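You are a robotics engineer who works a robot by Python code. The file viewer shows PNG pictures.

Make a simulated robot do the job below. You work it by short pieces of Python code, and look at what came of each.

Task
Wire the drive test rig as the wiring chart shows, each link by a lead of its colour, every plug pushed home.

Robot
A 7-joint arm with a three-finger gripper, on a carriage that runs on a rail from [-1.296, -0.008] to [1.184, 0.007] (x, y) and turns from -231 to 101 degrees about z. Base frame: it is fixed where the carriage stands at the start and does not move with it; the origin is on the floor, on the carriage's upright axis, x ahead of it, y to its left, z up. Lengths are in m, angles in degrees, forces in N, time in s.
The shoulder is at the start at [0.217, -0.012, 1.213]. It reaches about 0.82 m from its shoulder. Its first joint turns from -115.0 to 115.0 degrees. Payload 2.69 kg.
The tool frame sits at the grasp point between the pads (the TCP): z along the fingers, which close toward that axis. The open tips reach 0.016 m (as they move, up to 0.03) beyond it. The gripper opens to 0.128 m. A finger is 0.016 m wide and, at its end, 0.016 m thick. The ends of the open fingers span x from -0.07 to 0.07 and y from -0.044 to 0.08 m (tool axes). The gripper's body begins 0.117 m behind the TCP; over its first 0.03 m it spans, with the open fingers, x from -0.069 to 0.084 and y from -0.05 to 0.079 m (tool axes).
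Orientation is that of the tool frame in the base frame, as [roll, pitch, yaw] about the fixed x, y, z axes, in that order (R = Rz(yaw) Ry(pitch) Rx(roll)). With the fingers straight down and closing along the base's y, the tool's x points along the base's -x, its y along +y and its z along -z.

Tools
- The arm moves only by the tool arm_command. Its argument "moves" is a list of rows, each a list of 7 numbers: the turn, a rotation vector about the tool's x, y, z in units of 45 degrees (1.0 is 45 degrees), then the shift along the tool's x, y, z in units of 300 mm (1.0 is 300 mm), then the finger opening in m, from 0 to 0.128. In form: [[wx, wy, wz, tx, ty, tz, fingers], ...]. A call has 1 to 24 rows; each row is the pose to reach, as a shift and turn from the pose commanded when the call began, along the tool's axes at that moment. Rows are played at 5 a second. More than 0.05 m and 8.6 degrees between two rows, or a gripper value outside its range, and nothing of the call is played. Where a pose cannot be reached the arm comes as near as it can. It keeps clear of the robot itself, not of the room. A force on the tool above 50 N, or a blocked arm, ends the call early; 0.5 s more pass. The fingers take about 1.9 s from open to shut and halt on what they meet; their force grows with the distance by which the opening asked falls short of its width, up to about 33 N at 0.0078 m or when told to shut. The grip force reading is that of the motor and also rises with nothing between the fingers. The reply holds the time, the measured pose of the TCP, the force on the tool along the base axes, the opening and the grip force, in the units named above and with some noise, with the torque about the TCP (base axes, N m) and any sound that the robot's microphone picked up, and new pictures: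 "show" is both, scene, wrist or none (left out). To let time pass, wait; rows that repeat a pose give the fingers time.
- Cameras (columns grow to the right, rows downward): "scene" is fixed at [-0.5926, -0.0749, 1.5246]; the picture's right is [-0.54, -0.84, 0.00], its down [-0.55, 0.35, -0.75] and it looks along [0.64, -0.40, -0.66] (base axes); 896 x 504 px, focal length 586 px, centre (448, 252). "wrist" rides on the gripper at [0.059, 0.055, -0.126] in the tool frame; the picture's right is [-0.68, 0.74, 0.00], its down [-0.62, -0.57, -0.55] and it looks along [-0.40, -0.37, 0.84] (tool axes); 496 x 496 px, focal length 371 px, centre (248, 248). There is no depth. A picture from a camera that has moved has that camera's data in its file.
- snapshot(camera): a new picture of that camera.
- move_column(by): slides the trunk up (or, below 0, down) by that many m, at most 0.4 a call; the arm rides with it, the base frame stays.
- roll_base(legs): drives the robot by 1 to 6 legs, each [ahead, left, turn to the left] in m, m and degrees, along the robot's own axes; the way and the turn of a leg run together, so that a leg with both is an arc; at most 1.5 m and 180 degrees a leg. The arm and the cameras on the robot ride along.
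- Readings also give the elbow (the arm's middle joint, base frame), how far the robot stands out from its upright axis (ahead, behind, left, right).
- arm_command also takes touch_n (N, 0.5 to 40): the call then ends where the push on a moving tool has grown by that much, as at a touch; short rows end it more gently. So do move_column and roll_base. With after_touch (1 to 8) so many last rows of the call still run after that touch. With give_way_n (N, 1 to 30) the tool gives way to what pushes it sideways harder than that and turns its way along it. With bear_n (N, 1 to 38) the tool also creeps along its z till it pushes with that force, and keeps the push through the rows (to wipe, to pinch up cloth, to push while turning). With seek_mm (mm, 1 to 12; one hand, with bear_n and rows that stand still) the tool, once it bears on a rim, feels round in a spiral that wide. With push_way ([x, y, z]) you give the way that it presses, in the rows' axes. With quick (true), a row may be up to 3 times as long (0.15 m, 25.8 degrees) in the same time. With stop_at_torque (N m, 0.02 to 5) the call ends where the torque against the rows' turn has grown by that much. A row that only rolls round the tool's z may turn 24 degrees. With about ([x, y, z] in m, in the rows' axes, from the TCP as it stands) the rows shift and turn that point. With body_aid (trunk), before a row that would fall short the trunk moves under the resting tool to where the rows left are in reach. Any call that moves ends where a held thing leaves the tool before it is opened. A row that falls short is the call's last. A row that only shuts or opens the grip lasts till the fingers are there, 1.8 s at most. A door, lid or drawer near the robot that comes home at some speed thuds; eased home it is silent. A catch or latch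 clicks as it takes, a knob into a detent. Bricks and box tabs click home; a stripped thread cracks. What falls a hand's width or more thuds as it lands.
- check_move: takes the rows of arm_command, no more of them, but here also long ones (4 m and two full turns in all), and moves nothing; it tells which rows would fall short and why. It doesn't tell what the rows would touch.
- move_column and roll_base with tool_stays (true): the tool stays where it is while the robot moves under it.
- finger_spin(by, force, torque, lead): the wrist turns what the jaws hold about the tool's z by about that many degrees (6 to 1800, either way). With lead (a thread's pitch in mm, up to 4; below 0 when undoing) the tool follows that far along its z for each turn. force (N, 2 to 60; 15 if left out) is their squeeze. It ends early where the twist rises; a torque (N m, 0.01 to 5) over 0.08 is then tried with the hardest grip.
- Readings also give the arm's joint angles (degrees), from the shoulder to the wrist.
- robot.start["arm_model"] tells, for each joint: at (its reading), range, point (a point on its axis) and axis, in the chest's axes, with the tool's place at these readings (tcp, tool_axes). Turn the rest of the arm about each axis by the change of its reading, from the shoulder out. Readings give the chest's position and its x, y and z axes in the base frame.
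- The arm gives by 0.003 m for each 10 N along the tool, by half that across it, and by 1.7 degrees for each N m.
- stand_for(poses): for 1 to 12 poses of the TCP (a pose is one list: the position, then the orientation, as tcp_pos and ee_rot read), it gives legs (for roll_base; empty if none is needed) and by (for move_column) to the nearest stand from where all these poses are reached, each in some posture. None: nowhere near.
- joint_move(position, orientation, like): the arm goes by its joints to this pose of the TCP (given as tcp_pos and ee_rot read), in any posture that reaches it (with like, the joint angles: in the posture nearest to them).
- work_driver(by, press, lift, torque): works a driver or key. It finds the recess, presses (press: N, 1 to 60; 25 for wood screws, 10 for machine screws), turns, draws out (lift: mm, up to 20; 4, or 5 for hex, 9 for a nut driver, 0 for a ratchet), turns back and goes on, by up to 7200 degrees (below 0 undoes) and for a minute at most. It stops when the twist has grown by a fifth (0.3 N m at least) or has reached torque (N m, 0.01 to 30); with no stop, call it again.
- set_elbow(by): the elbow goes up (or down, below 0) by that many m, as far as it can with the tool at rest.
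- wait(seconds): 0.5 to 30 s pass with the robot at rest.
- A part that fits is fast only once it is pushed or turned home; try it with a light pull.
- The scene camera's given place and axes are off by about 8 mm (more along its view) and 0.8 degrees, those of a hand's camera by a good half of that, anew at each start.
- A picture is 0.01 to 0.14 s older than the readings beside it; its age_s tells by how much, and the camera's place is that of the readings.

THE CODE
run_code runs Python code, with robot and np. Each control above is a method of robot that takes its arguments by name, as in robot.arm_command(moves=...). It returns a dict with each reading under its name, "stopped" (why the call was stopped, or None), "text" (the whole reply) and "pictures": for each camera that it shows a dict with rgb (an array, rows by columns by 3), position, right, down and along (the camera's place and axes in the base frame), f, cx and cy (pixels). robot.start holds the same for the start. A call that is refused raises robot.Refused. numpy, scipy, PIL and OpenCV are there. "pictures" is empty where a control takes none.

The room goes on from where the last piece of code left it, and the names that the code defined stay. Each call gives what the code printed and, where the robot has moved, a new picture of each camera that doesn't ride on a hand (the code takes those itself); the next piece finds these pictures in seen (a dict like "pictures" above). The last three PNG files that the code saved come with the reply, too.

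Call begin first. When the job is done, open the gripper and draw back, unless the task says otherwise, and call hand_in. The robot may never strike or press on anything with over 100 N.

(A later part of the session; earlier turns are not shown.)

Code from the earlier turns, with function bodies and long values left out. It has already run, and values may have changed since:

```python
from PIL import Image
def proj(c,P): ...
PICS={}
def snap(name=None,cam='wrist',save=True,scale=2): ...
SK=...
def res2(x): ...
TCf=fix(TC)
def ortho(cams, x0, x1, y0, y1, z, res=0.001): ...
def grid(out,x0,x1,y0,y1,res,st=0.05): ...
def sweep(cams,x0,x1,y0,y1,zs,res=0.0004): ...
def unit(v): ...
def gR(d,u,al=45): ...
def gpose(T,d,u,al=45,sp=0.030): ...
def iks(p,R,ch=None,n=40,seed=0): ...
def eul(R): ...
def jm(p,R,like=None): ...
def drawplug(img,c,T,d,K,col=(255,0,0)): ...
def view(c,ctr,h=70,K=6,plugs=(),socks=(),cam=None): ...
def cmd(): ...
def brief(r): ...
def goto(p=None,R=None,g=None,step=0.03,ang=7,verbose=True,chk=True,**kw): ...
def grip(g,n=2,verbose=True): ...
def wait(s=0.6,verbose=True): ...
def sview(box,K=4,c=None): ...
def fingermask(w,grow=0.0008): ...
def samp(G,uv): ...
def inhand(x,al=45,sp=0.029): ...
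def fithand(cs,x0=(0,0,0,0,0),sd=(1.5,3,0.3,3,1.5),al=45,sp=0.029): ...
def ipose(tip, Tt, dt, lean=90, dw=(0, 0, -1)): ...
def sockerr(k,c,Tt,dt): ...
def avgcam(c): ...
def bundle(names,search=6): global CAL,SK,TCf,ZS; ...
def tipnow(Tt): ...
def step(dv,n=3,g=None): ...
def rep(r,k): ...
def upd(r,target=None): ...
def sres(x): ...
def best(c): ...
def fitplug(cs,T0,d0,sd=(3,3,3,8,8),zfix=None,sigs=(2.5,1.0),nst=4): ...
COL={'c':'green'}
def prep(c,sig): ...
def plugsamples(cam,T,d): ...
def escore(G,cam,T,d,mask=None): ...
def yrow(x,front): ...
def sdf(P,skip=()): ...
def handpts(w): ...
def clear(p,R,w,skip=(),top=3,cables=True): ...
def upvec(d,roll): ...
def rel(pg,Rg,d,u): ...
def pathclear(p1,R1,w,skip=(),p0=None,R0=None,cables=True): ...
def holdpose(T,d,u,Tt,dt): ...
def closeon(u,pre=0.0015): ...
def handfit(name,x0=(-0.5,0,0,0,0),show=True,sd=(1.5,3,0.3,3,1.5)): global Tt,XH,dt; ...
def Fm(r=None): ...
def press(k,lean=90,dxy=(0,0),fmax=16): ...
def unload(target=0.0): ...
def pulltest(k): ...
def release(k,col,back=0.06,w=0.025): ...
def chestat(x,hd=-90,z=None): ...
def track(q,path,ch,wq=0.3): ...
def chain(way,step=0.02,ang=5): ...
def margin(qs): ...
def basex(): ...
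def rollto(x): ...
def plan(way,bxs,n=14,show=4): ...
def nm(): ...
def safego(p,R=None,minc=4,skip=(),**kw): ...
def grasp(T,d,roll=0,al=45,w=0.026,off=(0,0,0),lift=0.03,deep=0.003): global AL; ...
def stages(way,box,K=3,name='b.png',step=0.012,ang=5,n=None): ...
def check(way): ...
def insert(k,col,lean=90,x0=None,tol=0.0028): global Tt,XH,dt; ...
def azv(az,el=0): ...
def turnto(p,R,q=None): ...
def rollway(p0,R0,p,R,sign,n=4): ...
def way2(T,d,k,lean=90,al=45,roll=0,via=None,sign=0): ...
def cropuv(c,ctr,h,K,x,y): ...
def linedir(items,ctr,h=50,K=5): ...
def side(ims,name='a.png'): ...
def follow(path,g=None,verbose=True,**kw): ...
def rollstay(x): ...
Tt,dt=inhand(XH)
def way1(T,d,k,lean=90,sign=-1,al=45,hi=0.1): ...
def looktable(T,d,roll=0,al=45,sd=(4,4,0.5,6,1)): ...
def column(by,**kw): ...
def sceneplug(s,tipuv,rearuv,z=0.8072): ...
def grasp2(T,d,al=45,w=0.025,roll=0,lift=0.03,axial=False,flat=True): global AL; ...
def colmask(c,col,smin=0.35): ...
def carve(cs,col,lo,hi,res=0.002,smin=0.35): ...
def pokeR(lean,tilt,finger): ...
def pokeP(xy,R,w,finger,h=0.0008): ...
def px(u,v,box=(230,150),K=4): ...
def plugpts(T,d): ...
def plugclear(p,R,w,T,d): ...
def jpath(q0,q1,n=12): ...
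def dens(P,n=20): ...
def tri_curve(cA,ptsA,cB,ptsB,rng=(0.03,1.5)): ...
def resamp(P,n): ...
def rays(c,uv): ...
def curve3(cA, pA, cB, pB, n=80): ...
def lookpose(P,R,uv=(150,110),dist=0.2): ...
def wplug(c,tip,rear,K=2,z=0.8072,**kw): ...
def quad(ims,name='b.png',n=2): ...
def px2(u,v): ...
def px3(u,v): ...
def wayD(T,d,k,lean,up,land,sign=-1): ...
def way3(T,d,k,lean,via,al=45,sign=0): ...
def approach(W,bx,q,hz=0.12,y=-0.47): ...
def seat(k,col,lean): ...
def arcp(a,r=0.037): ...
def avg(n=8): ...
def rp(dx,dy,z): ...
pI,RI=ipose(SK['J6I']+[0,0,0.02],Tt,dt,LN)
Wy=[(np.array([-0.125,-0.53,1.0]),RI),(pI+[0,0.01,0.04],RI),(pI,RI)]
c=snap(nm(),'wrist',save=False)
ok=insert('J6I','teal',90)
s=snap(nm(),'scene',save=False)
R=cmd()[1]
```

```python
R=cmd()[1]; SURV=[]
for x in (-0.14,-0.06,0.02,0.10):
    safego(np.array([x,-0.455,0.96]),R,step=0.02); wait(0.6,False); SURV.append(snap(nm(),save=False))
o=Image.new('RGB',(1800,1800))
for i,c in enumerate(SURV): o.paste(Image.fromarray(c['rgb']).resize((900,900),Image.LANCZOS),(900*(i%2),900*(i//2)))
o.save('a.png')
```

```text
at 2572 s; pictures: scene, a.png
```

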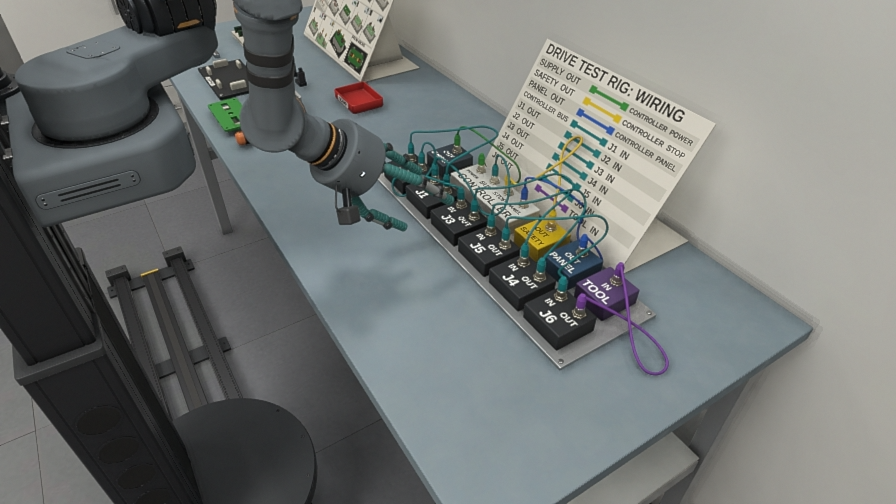

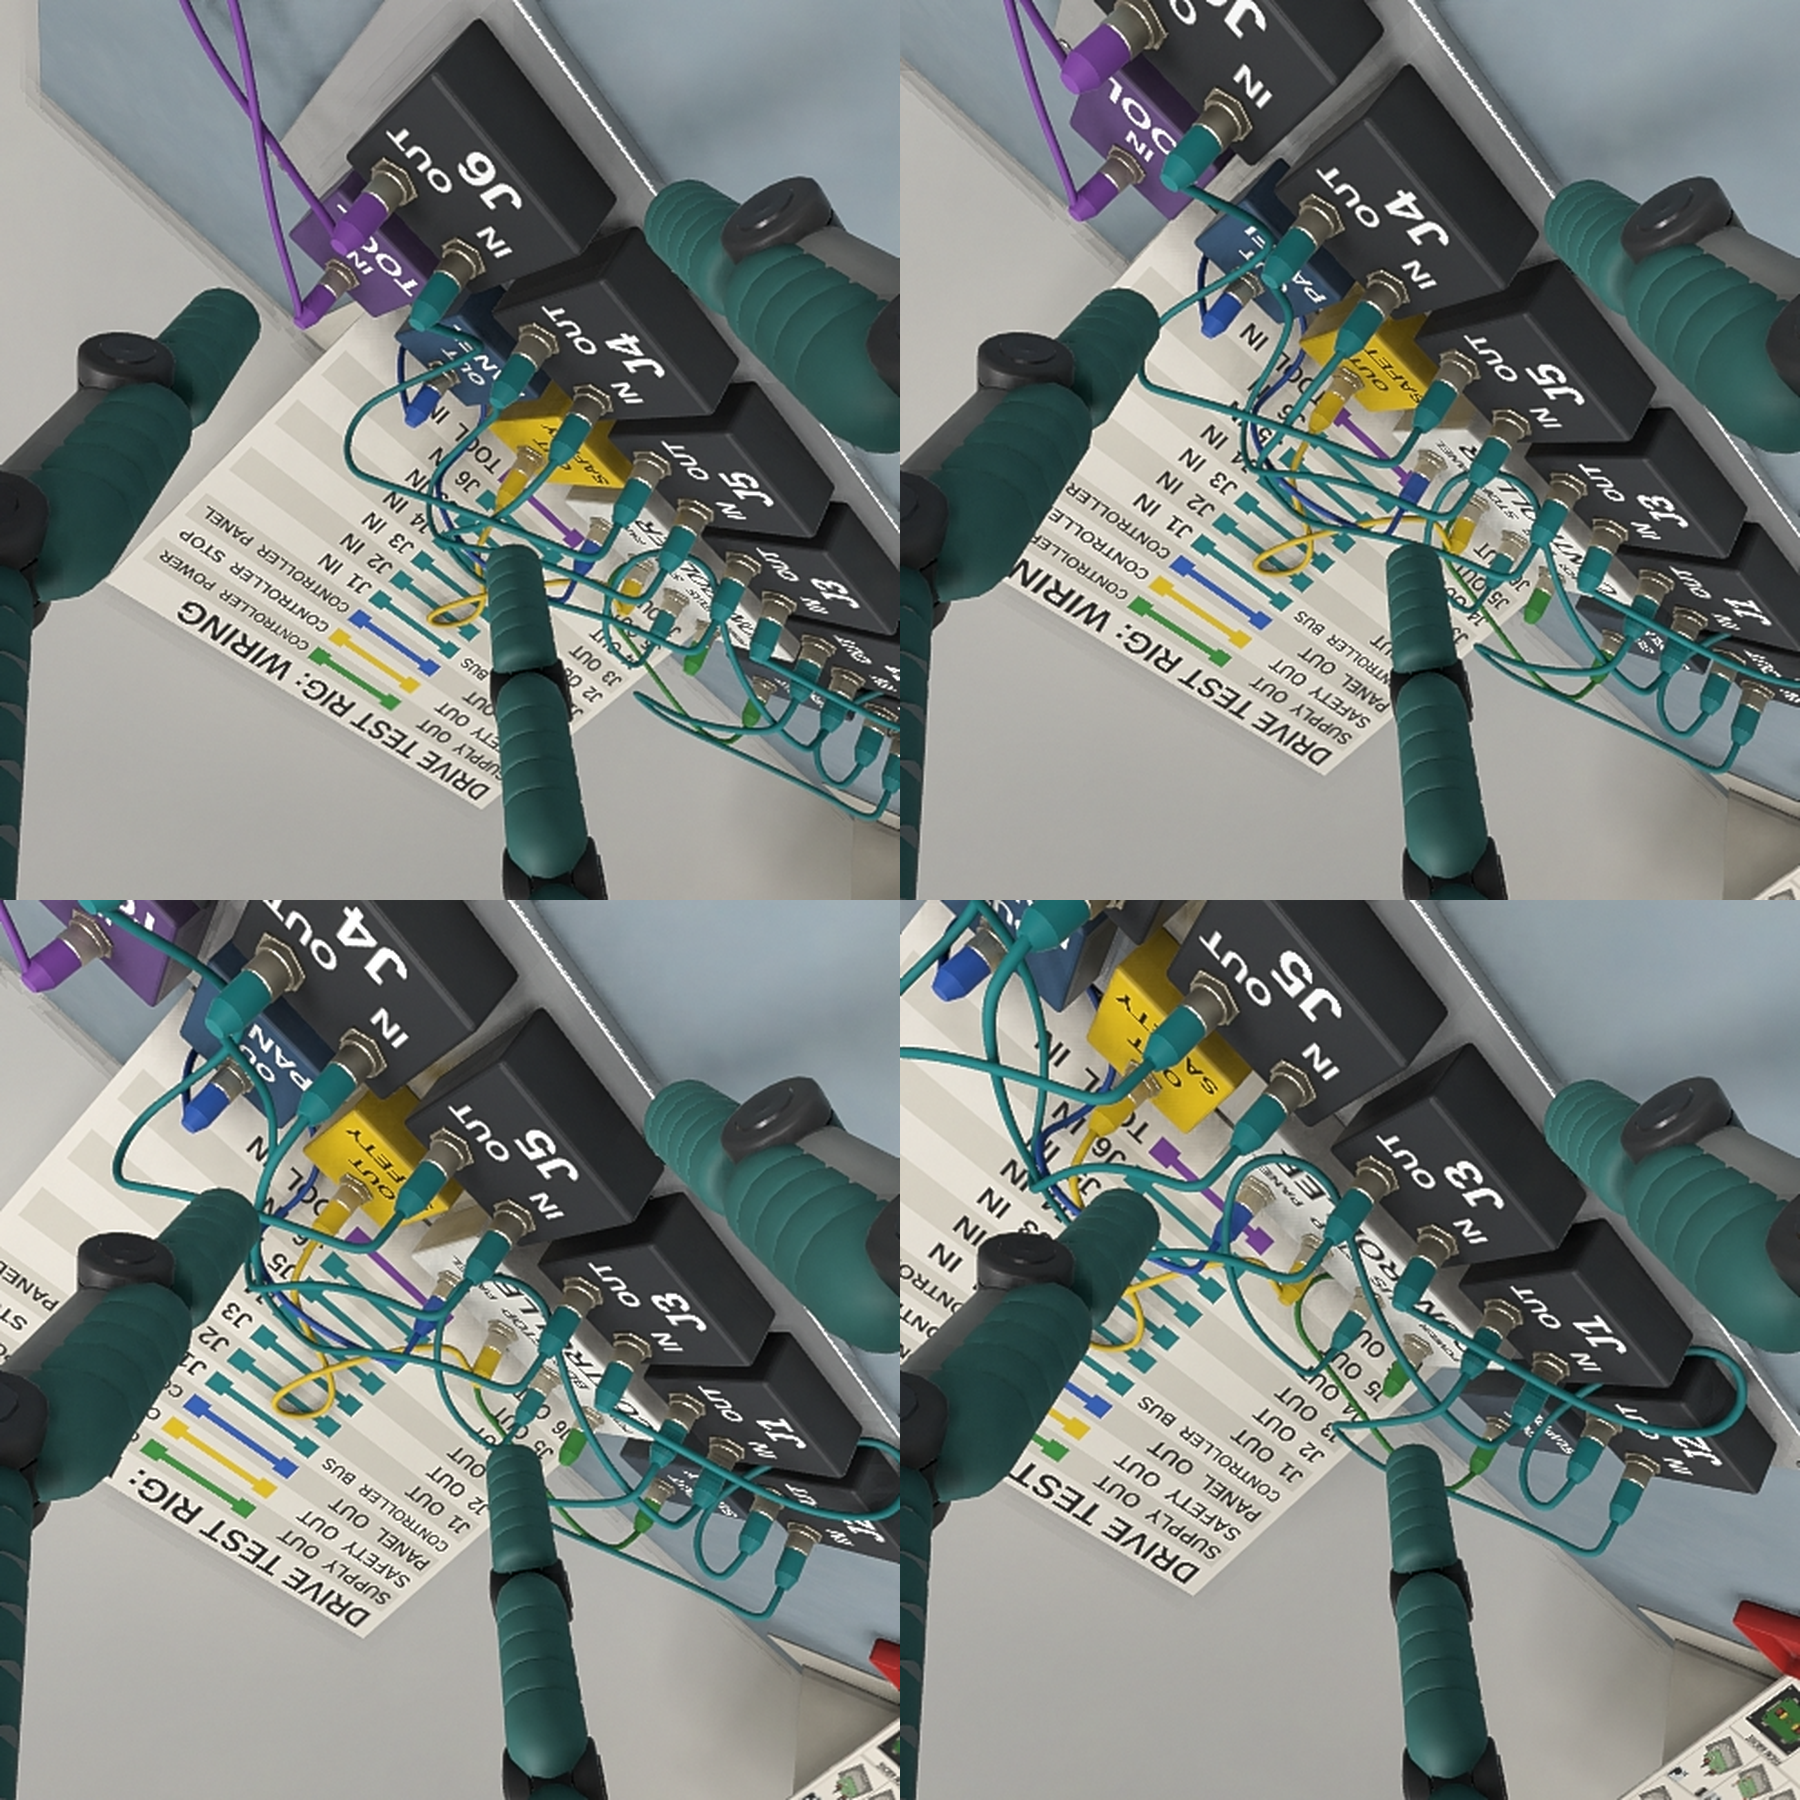

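```python
safego(np.array([0.10,-0.43,1.06]),step=0.02)
rollto(0.58)
R=cmd()[1]; print(cmd()[0])
for x in (0.42,0.34,0.26,0.18):
    safego(np.array([x,-0.44,0.975]),R,step=0.02); wait(0.6,False); SURV.append(snap(nm(),save=False))
o=Image.new('RGB',(1800,1800))
for i,c in enumerate(SURV[4:]): o.paste(Image.fromarray(c['rgb']).resize((900,900),Image.LANCZOS),(900*(i%2),900*(i//2)))
o.save('a.png')
```

```text
base [0.5797, 0.0051, -90.3] [0.4319, -0.4293, 1.0588] None
[ 0.4319 -0.4293  1.0588]
at 2584 s; pictures: scene, a.png
```

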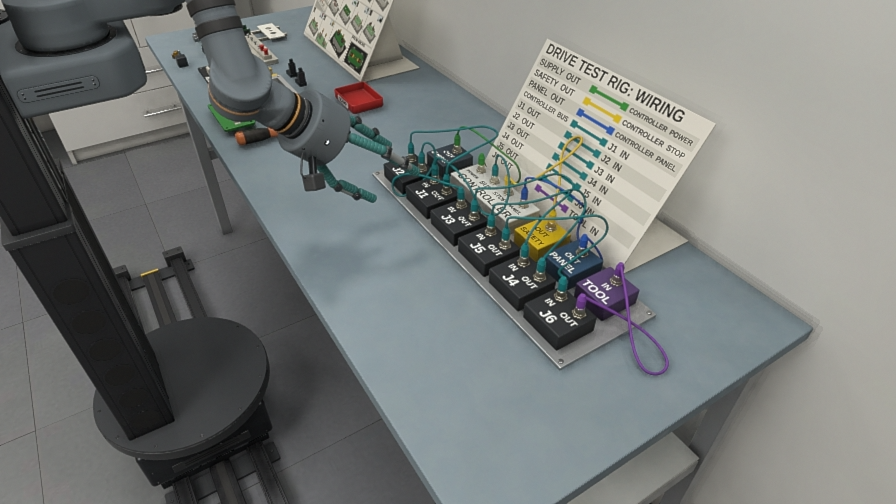

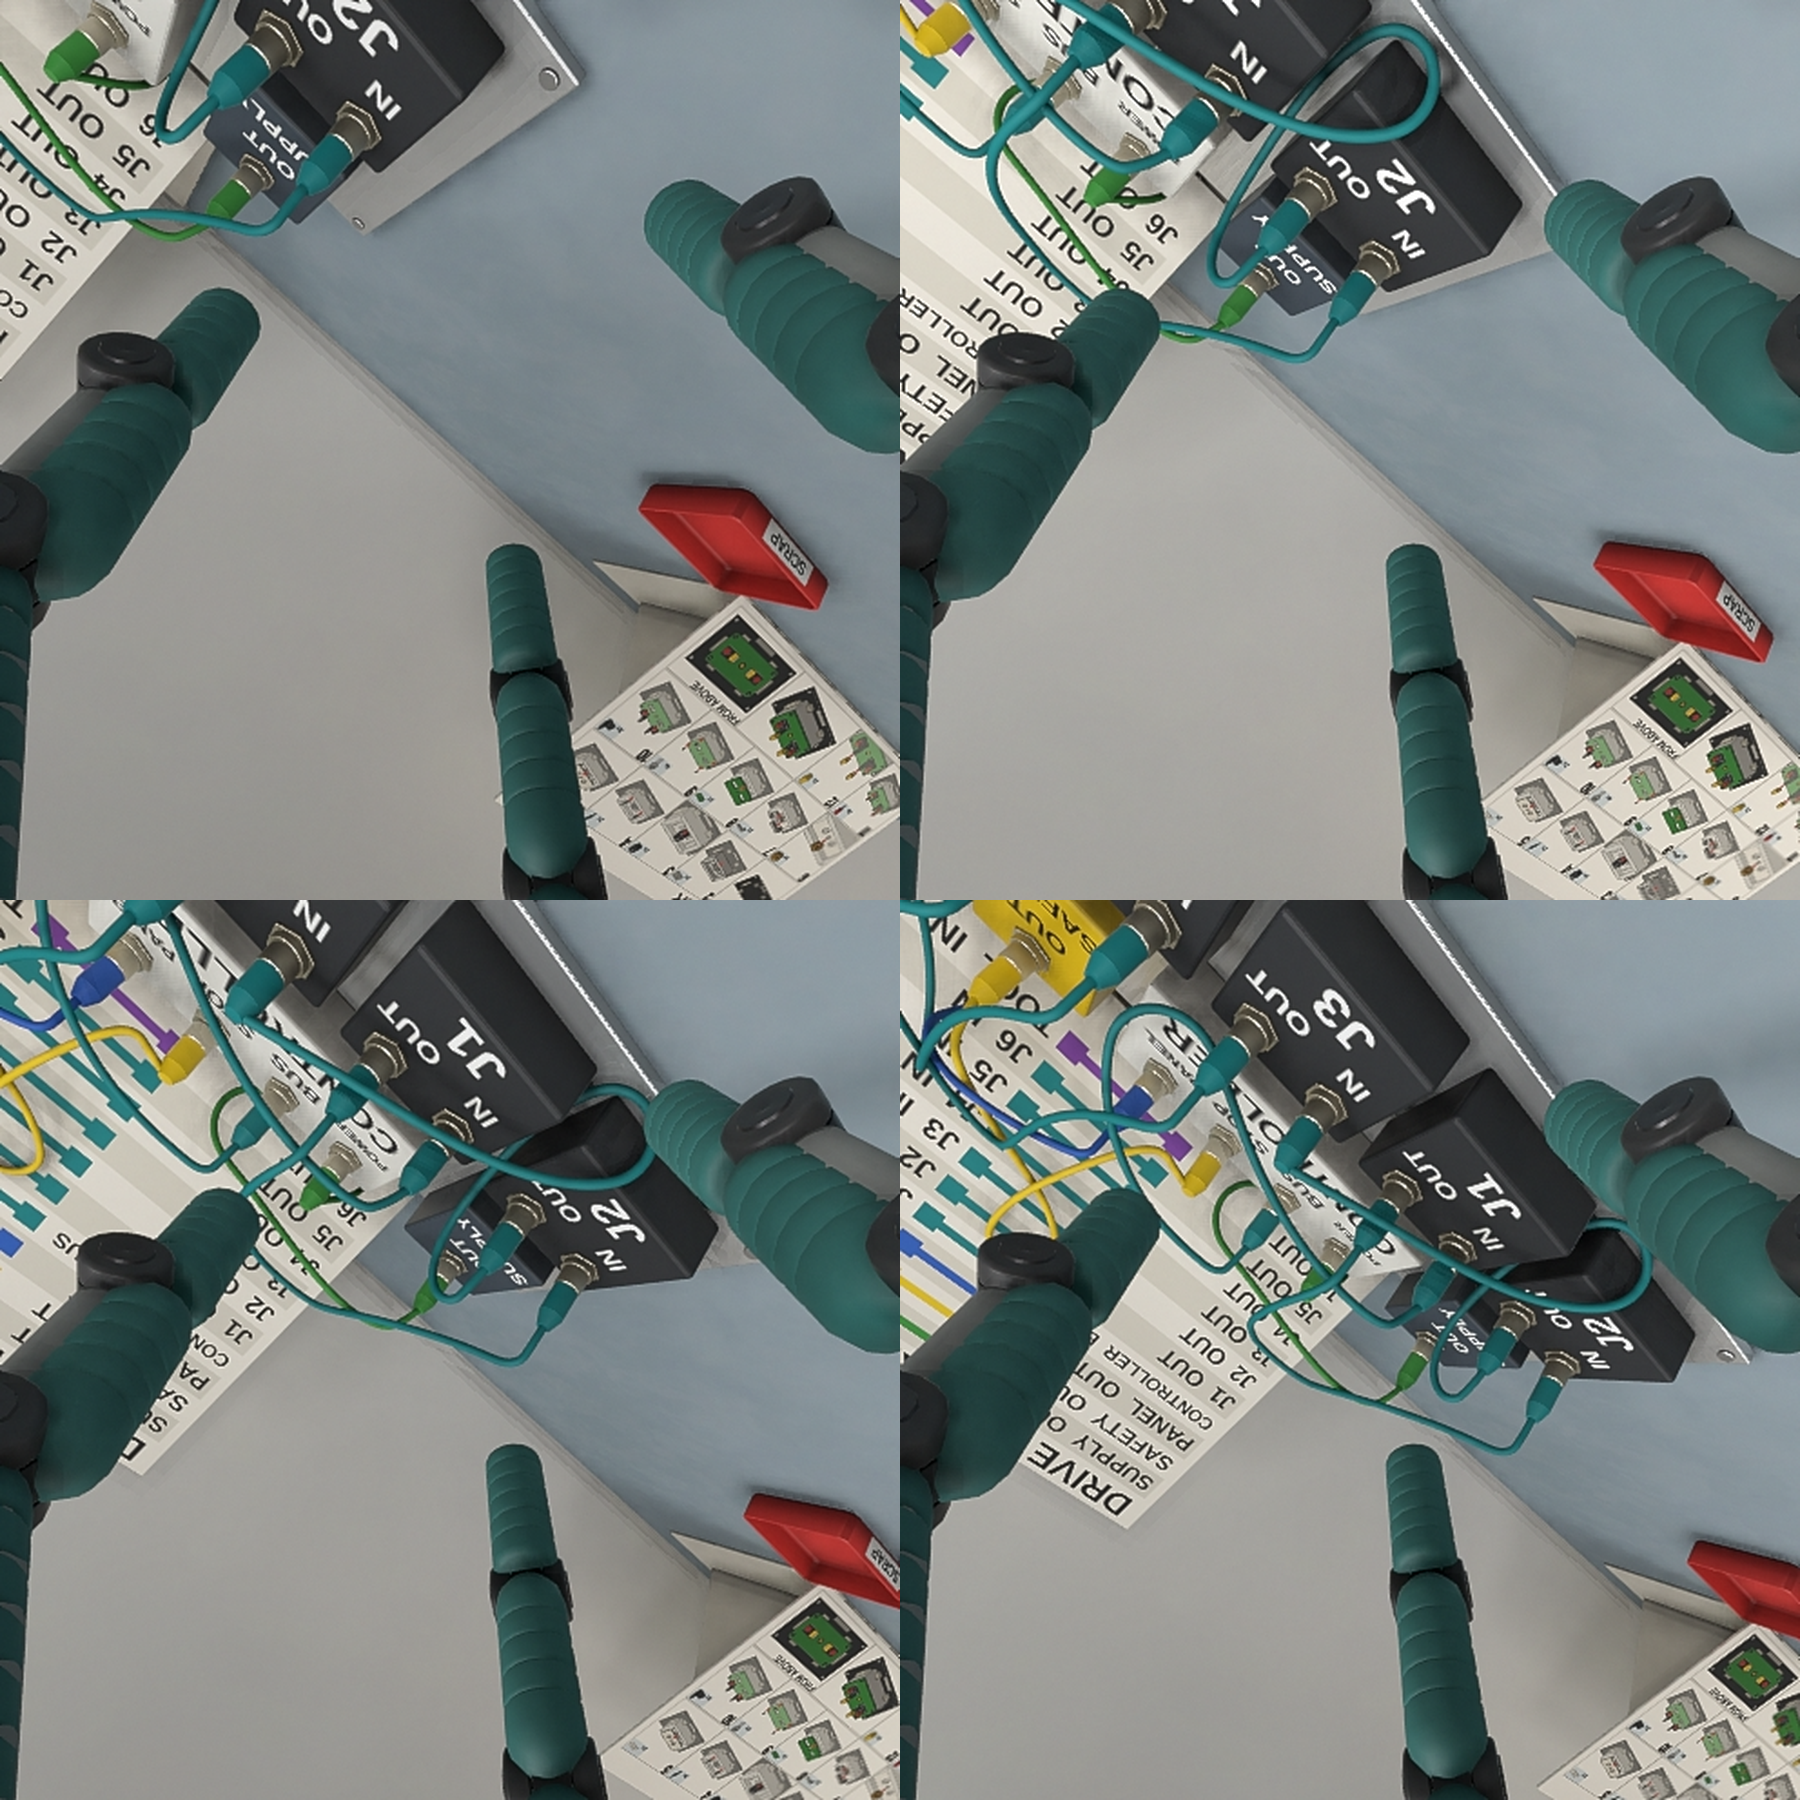

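```python
import cv2
from PIL import ImageDraw
pick={'J6O':0,'J6I':1,'TOOL':1,'J4O':2,'J4I':2,'PANEL':2,'SAFETY':2,'J5O':3,'J5I':3,'J3O':7,'J3I':6,'CPANEL':6,'STOP':7,'BUS':6,'POWER':5,'J1O':6,'J1I':3,'J2O':5,'J2I':4,'SUPPLY':4}
o=Image.new('RGB',(7*260,3*440))
for i,(k,j) in enumerate(pick.items()):
    c=SURV[j];cam=best(c);S=SK[k];v=S-np.array(cam['position']);r=unit(np.cross(v,[0,0,1.]))
    xs=(np.arange(260)-130)/8000;zs=(300-np.arange(440))/8000
    P=S+xs[None,:,None]*r+zs[:,None,None]*np.array([0,0,1.])
    uv=proj(cam,P).astype(np.float32)
    im=Image.fromarray(cv2.remap(c['rgb'],uv[...,0],uv[...,1],cv2.INTER_CUBIC));ImageDraw.Draw(im).text((4,4),k,fill=(255,0,0))
    o.paste(im,(260*(i%7),440*(i//7)))
o.save('a.png')
```

```text
at 2584 s; pictures: a.png
```

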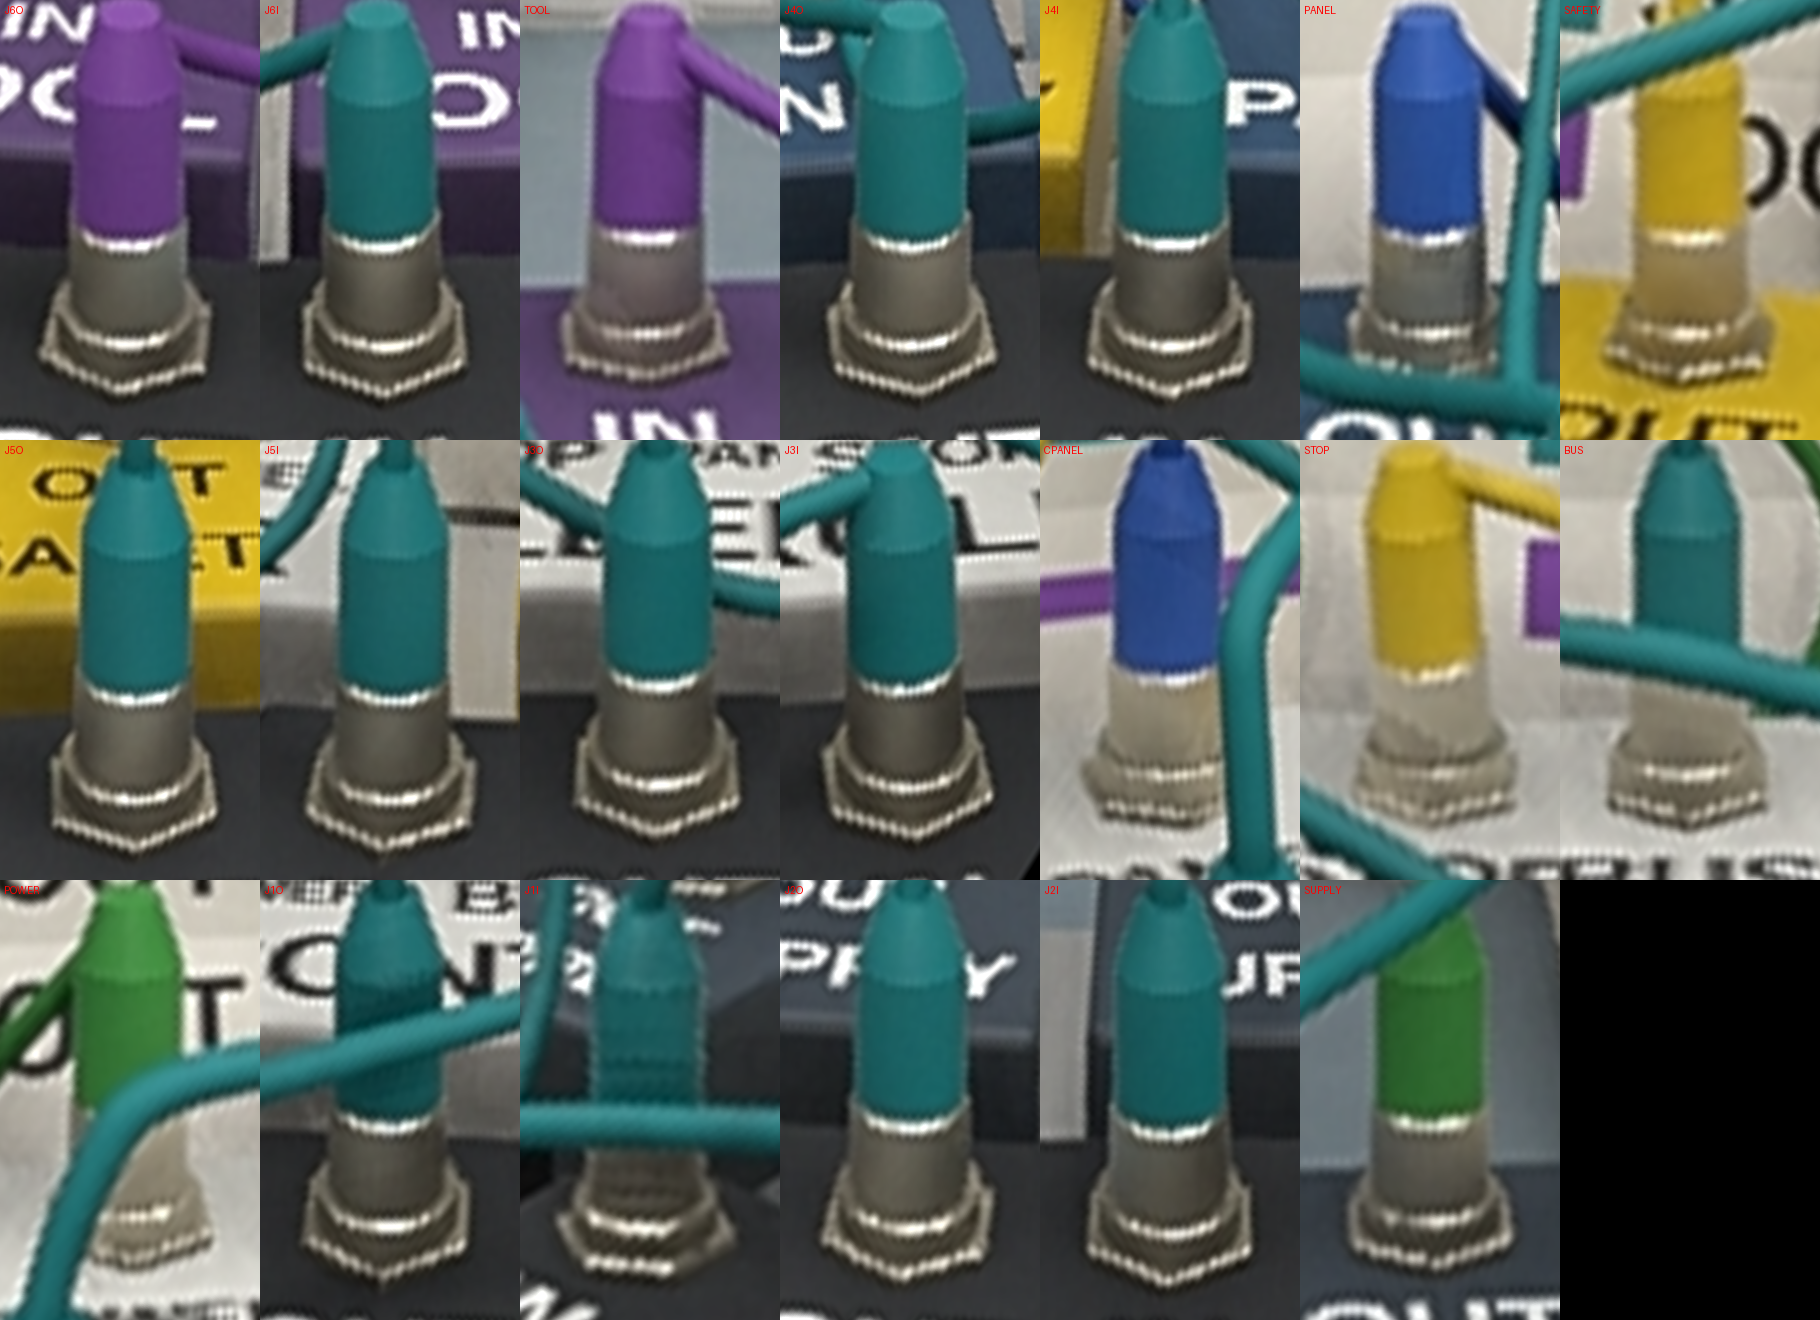

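```python
def upv(k,c):
    cam=best(c);S=SK[k];v=S-np.array(cam['position']);r=unit(np.cross(v,[0,0,1.]))
    xs=(np.arange(260)-130)/8000;zs=(320-np.arange(440))/8000
    P=S+xs[None,:,None]*r+zs[:,None,None]*np.array([0,0,1.])
    uv=proj(cam,P).astype(np.float32)
    im=Image.fromarray(cv2.remap(c['rgb'],uv[...,0],uv[...,1],cv2.INTER_CUBIC));ImageDraw.Draw(im).text((4,4),k,fill=(255,0,0));return im
o=Image.new('RGB',(7*260,4*440))
for r_,k in enumerate(('STOP','BUS','POWER','J1I')):
    for i,j in enumerate((1,2,3,7,6,5,4)): o.paste(upv(k,SURV[j]),(260*i,440*r_))
o.save('a.png')
```

```text
at 2584 s; pictures: a.png
```

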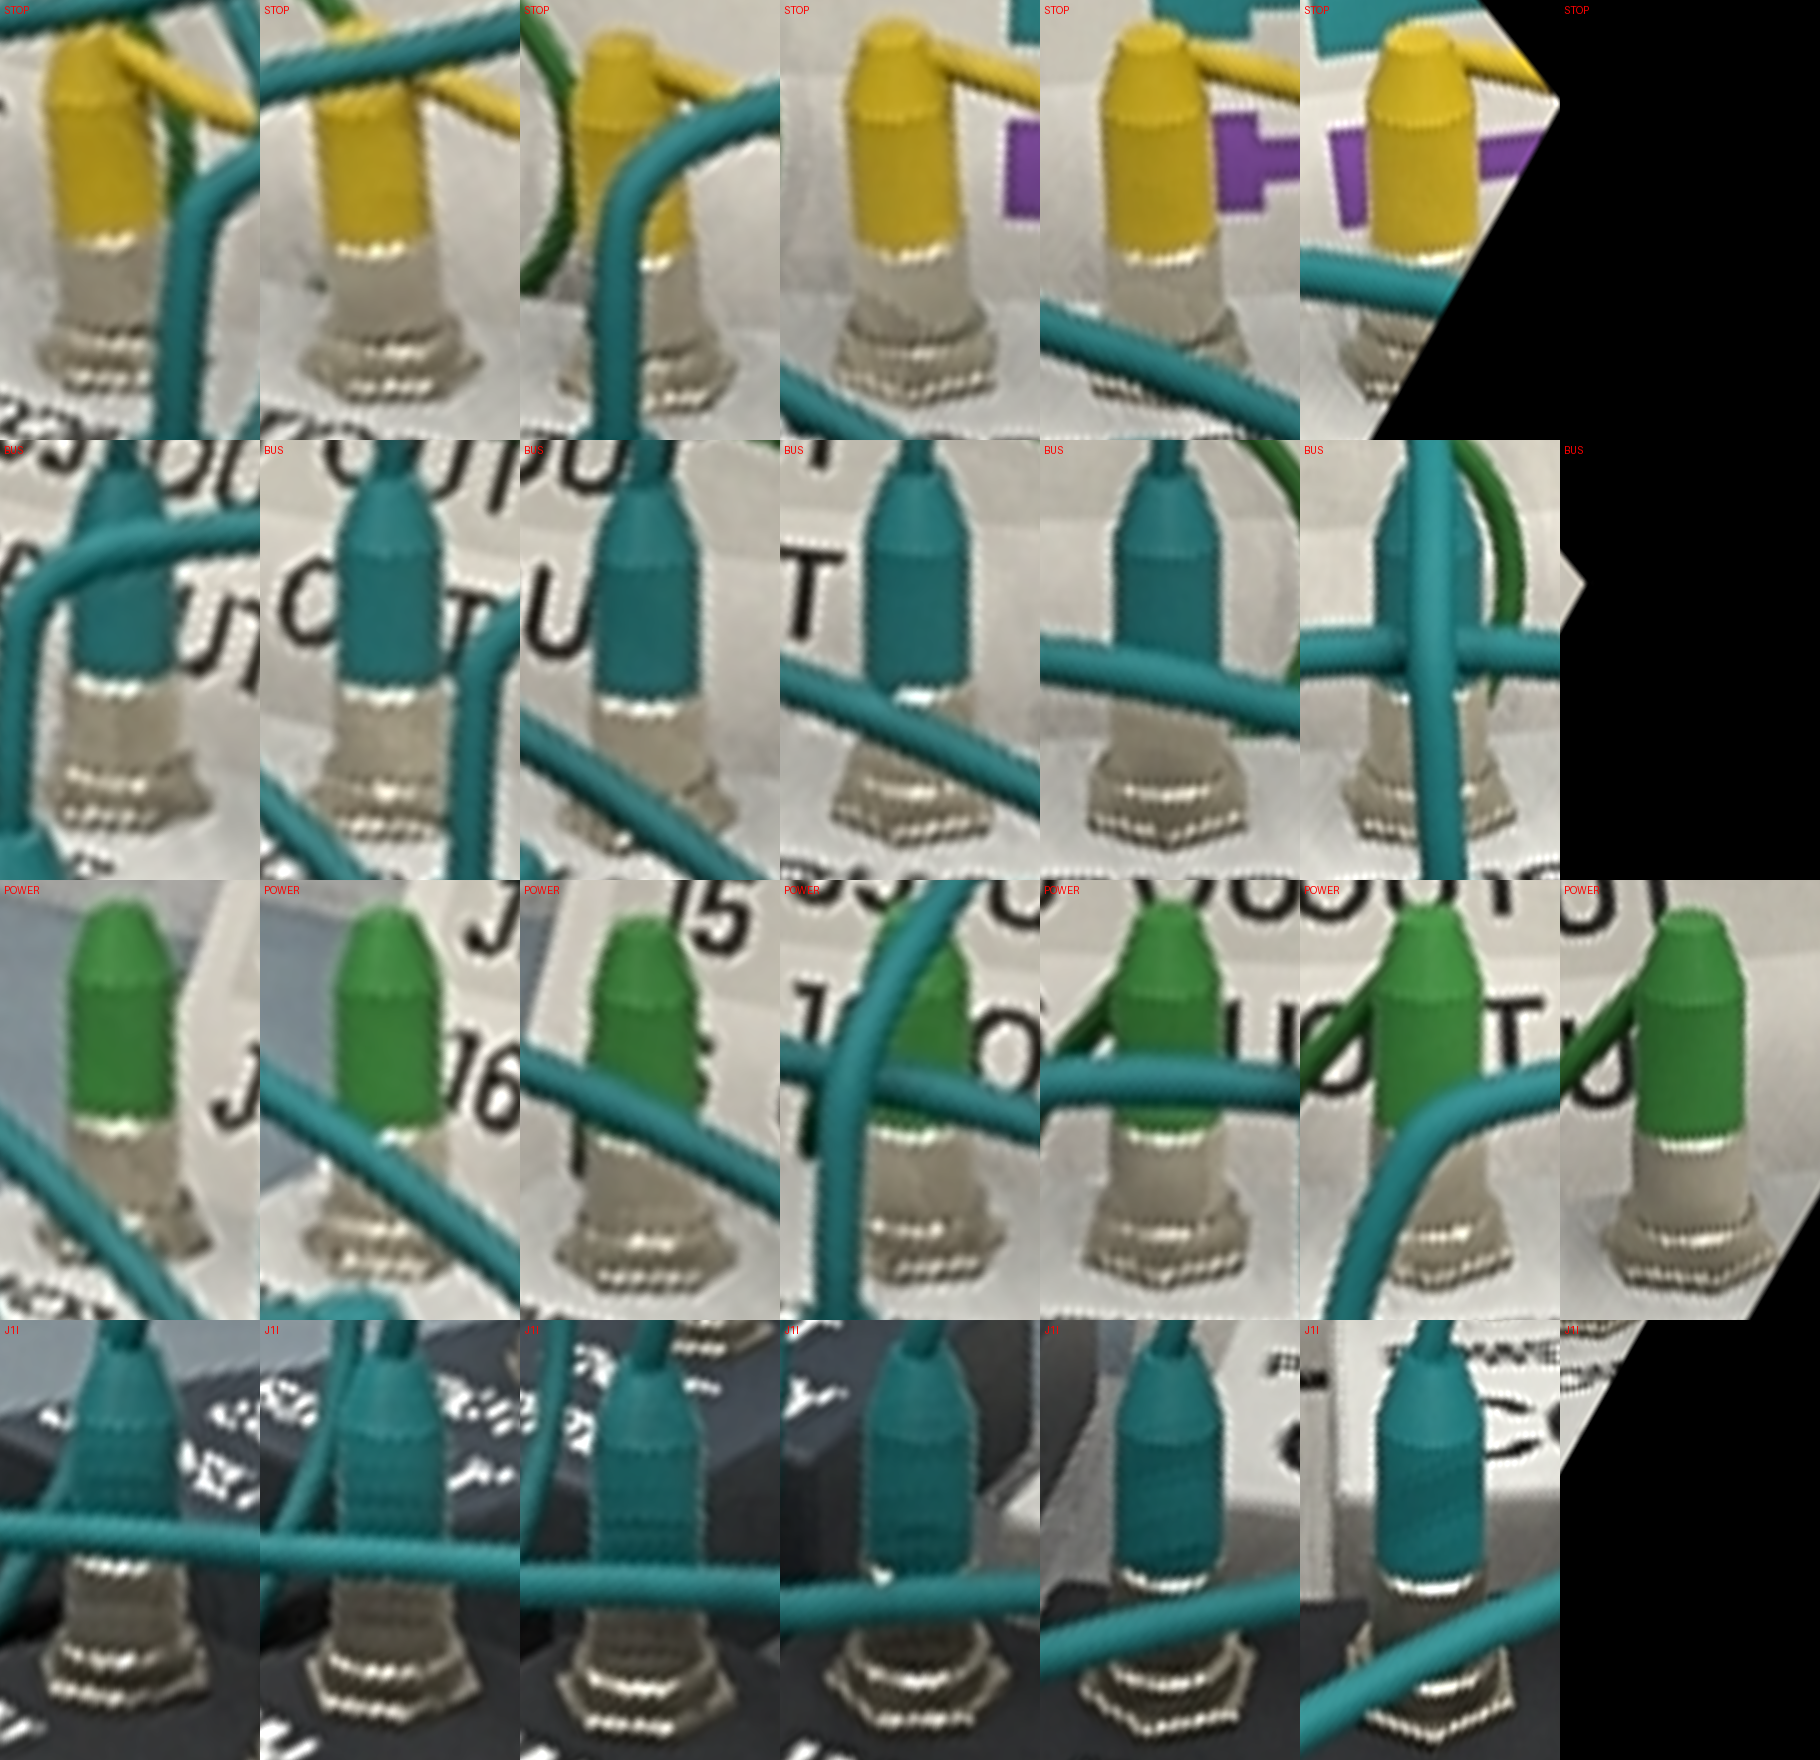

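```python
L=[]
for n,c in PICS.items():
    if c['rgb'].shape[1]!=496 or 'pose' not in c: continue
    try: cam=best(c)
    except Exception: continue
    v=SK['STOP']+[0,0,0.015]-np.array(cam['position']); z=v@np.array(cam['along'])
    uv=proj(cam,SK['STOP']+[0,0,0.015])
    if z>0 and np.linalg.norm(v)<0.33 and (uv>25).all() and (uv<470).all(): L.append((n,round(np.linalg.norm(v),2),round(np.degrees(np.arctan2(-v[1],-v[0])))))
print(len(L),L)
sel=L[:63]
o=Image.new('RGB',(13*146,5*248))
for i,(n,dd,az) in enumerate(sel):
    im=upv('STOP',PICS[n]).resize((146,248),Image.LANCZOS);ImageDraw.Draw(im).text((4,14),'%s az%d'%(n,az),fill=(255,0,0));o.paste(im,(146*(i%13),248*(i//13)))
o.save('a.png')
```

```text
45 [('s2', np.float64(0.31), 111), ('s3', np.float64(0.3), 79), ('t0', np.float64(0.3), 54), ('t2', np.float64(0.31), 35), ('t3', np.float64(0.28), 22), ('t4', np.float64(0.27), 55), ('t5', np.float64(0.25), 93), ('t6', np.float64(0.27), 119), ('u1', np.float64(0.24), 114), ('u2', np.float64(0.23), 92), ('q11', np.float64(0.17), 75), ('q12', np.float64(0.22), 78), ('n4', np.float64(0.26), 144), ('n5', np.float64(0.29), 136), ('n17', np.float64(0.31), 144), ('n18', np.float64(0.18), 113), ('n19', np.float64(0.19), 110), ('n20', np.float64(0.2), 108), ('n21', np.float64(0.21), 111), ('n28', np.float64(0.2), 128), ('n29', np.float64(0.24), 120), ('n71', np.float64(0.19), 68), ('n73', np.float64(0.18), 85), ('n74', np.float64(0.22), 84), ('n82', np.float64(0.27), 78), ('n115', np.float64(0.25), 94), ('n116', np.float64(0.25), 94), ('n117', np.float64(0.3), 95), ('n135', np.float64(0.26), 107), ('n136', np.float64(0.26), 107), ('n137', np.float64(0.31), 105), ('n139', np.float64(0.31), 105), ('n145', np.float64(0.27), 104), ('n147', np.float64(0.27), 104), ('n148', np.float64(0.27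), 104), ('n149', np.float64(0.32), 101), ('n153', np.float64(0.32), 92), ('n154', np.float64(0.3), 92), ('n155', np.float64(0.29), 92), ('n156', np.float64(0.3), 92), ('n169', np.float64(0.3), 115), ('n170', np.float64(0.3), 115), ('n171', np.float64(0.3), 115), ('n189', np.float64(0.32), 126), ('n190', np.float64(0.32), 126)]
at 2584 s; pictures: a.png
```

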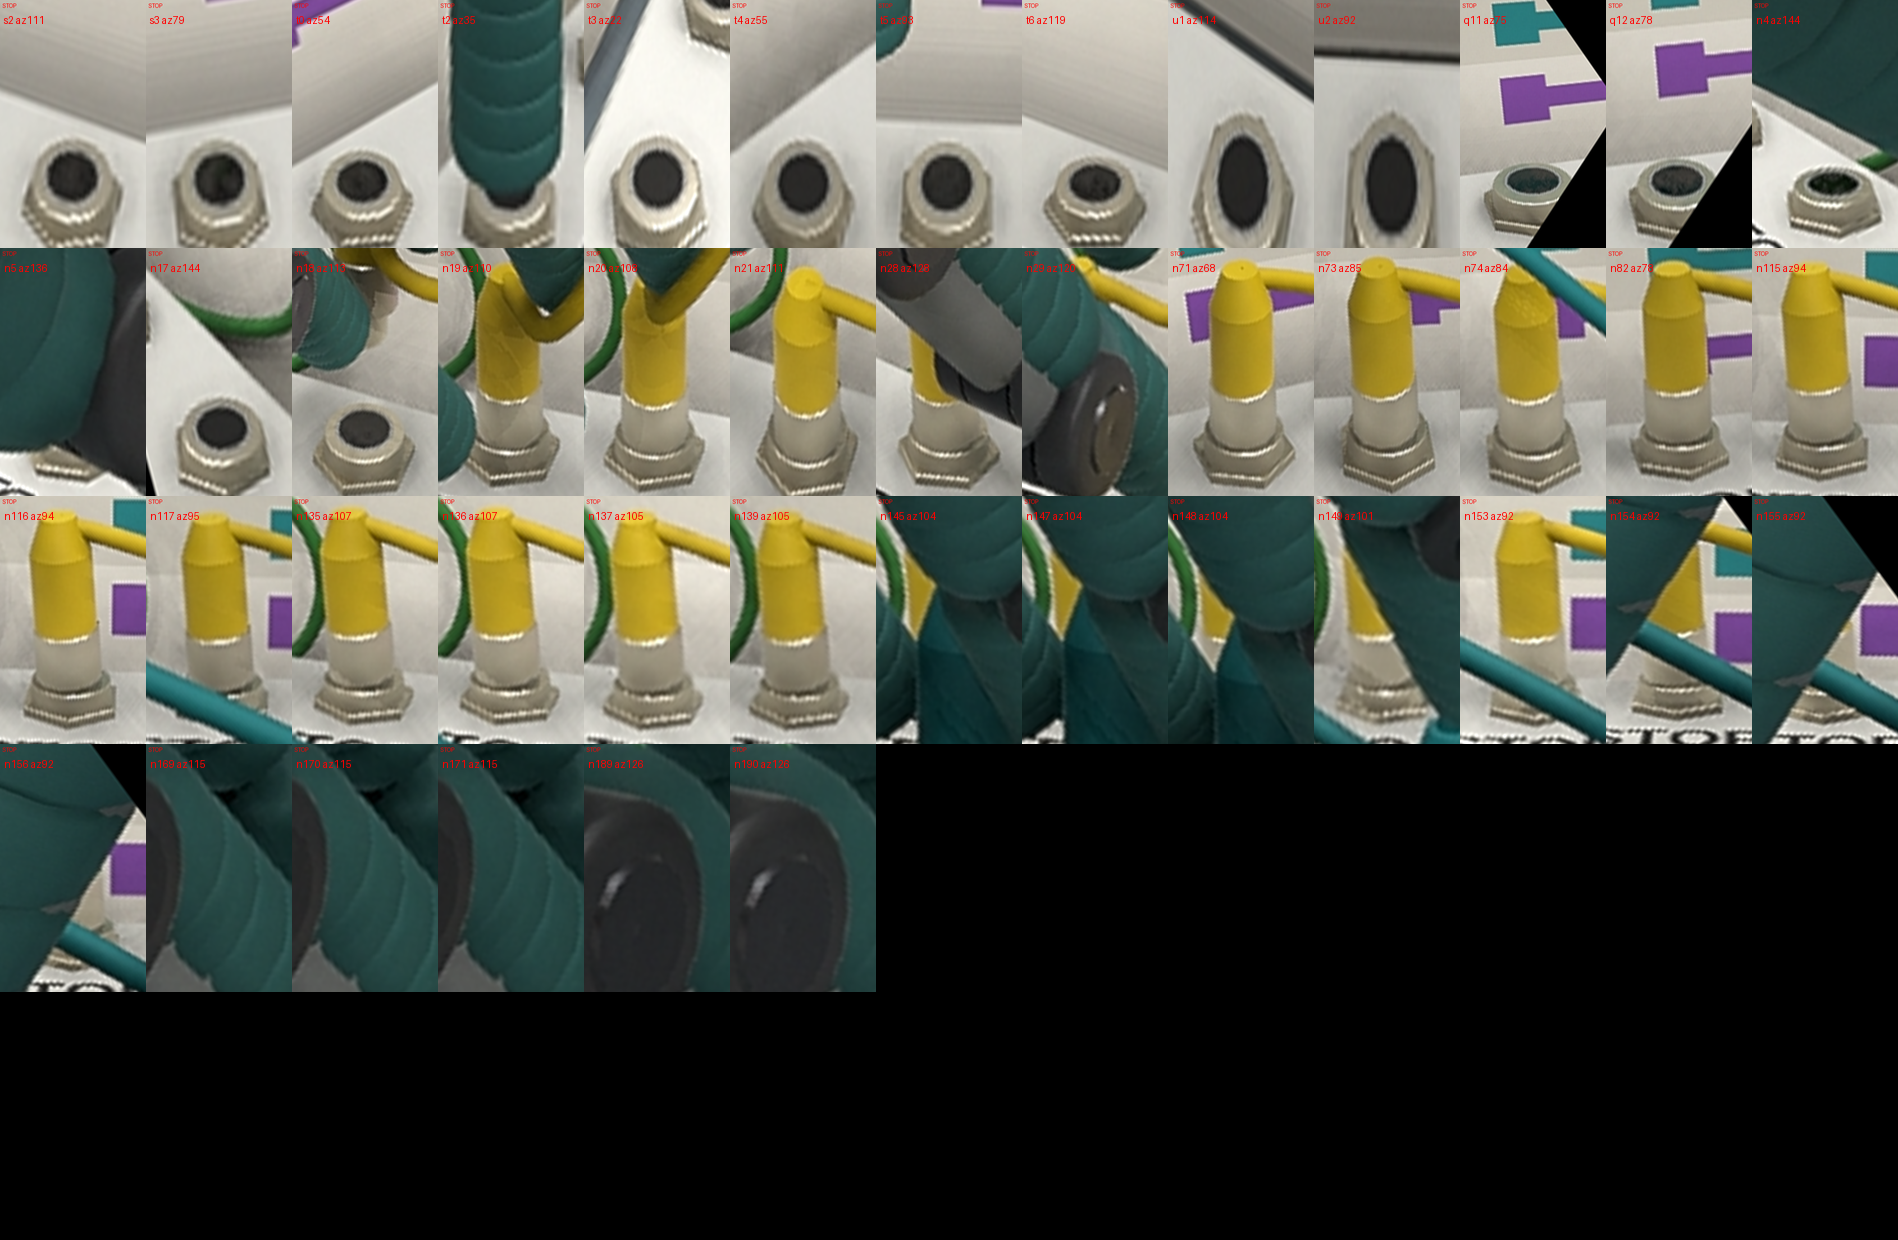

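```python
print(COL)
def seatfit(k,col,cs):
    COL['c']=col
    T,d=fitplug(cs,SK[k]-[0,0,0.008],np.array([0.001,0.001,-1.]),sd=(1,1,1.5,5,5),sigs=(1.5,0.9),nst=2)
    print(k,'tip-socket mm',((T-SK[k])*1000).round(1),'lean %.1f toward az %.0f'%(np.degrees(np.arccos(-d[2])),np.degrees(np.arctan2(-d[1],-d[0]))))
    return T,d
ims=[]
for names in (['n19'],['n20'],['n21'],['n71','n73'],['n115','n135'],['n71','n73','n115','n135']):
    try:
        T,d=seatfit('STOP','yellow',[PICS[n] for n in names]); ims.append(view(PICS[names[0]],SK['STOP']+[0,0,0.015],h=45,K=4,plugs=[(T,d)]))
    except Exception as e: print(names,e)
if ims: side(ims)
```

```text
{'c': 'teal'}
fit [ 0.1526 -0.6937  0.8398] [-0.0613  0.0565 -0.9965] az 137.3 el -85.2 [ 0.7  0.   1.2 -3.6  3.2] 112
STOP tip-socket mm [-1.2  2.3 -8.6] lean 4.8 toward az -43
fit [ 0.1546 -0.6965  0.8399] [ 0.0268 -0.0909 -0.9955] az -73.6 el -84.6 [ 0.6  0.2  1.3  1.5 -5.3] 118
STOP tip-socket mm [ 0.7 -0.5 -8.5] lean 5.4 toward az 106
fit [ 0.1538 -0.6952  0.8399] [ 0.0314 -0.0153 -0.9994] az -25.9 el -88.0 [ 0.5 -0.7  1.1  1.7 -0.9] 116
STOP tip-socket mm [-0.1  0.8 -8.5] lean 2.0 toward az 154
fit [ 0.1539 -0.6936  0.8427] [-0.049  -0.0394 -0.998 ] az -141.2 el -86.4 [-2.3  1.1  3.3 -2.9 -2.3] 116
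STOP tip-socket mm [ 0.1  2.4 -5.7] lean 3.6 toward az 39
fit [ 0.1532 -0.691   0.8406] [-0.099   0.1357 -0.9858] az 126.1 el -80.3 [ 0.   1.3  2.4 -5.8  7.8] 127
STOP tip-socket mm [-0.7  5.  -7.7] lean 9.7 toward az -54
fit [ 0.1538 -0.6943  0.8425] [-0.0583 -0.0711 -0.9958] az -129.3 el -84.7 [-2.   1.1  3.2 -3.4 -4.1] 116
STOP tip-socket mm [-0.1  1.8 -5.9] lean 5.3 toward az 51
at 2584 s; pictures: a.png
```

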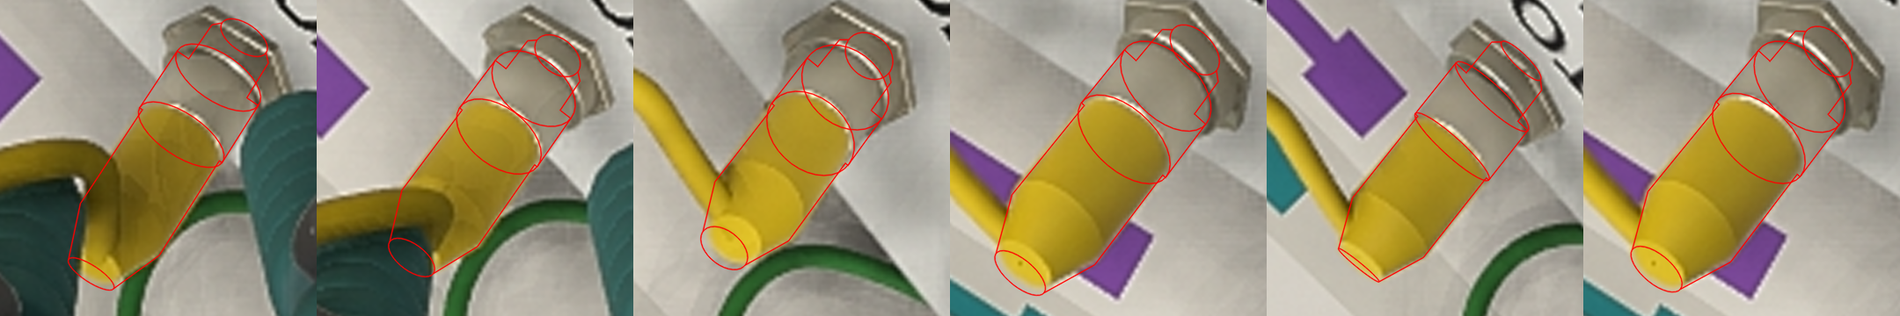

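```python
def upz(k,c,sc=16000,W=380,H=800,z0=640):
    cam=best(c);S=SK[k];v=S-np.array(cam['position']);r=unit(np.cross(v,[0,0,1.]))
    xs=(np.arange(W)-W/2)/sc;zs=(z0-np.arange(H))/sc
    P=S+xs[None,:,None]*r+zs[:,None,None]*np.array([0,0,1.])
    uv=proj(cam,P).astype(np.float32)
    im=Image.fromarray(cv2.remap(c['rgb'],uv[...,0],uv[...,1],cv2.INTER_LANCZOS4));ImageDraw.Draw(im).text((4,4),k,fill=(255,0,0));return im
o=Image.new('RGB',(5*380,1600))
for i,(k,n) in enumerate([('STOP','n71'),('STOP','n73'),('STOP','n115'),('STOP','n135'),('STOP','n21'),('CPANEL','n71'),('BUS','n74'),('CPANEL','n115'),('CPANEL','n135'),('POWER','n73')]):
    o.paste(upz(k,PICS[n]),(380*(i%5),800*(i//5)))
o.save('a.png')
```

```text
at 2584 s; pictures: a.png
```

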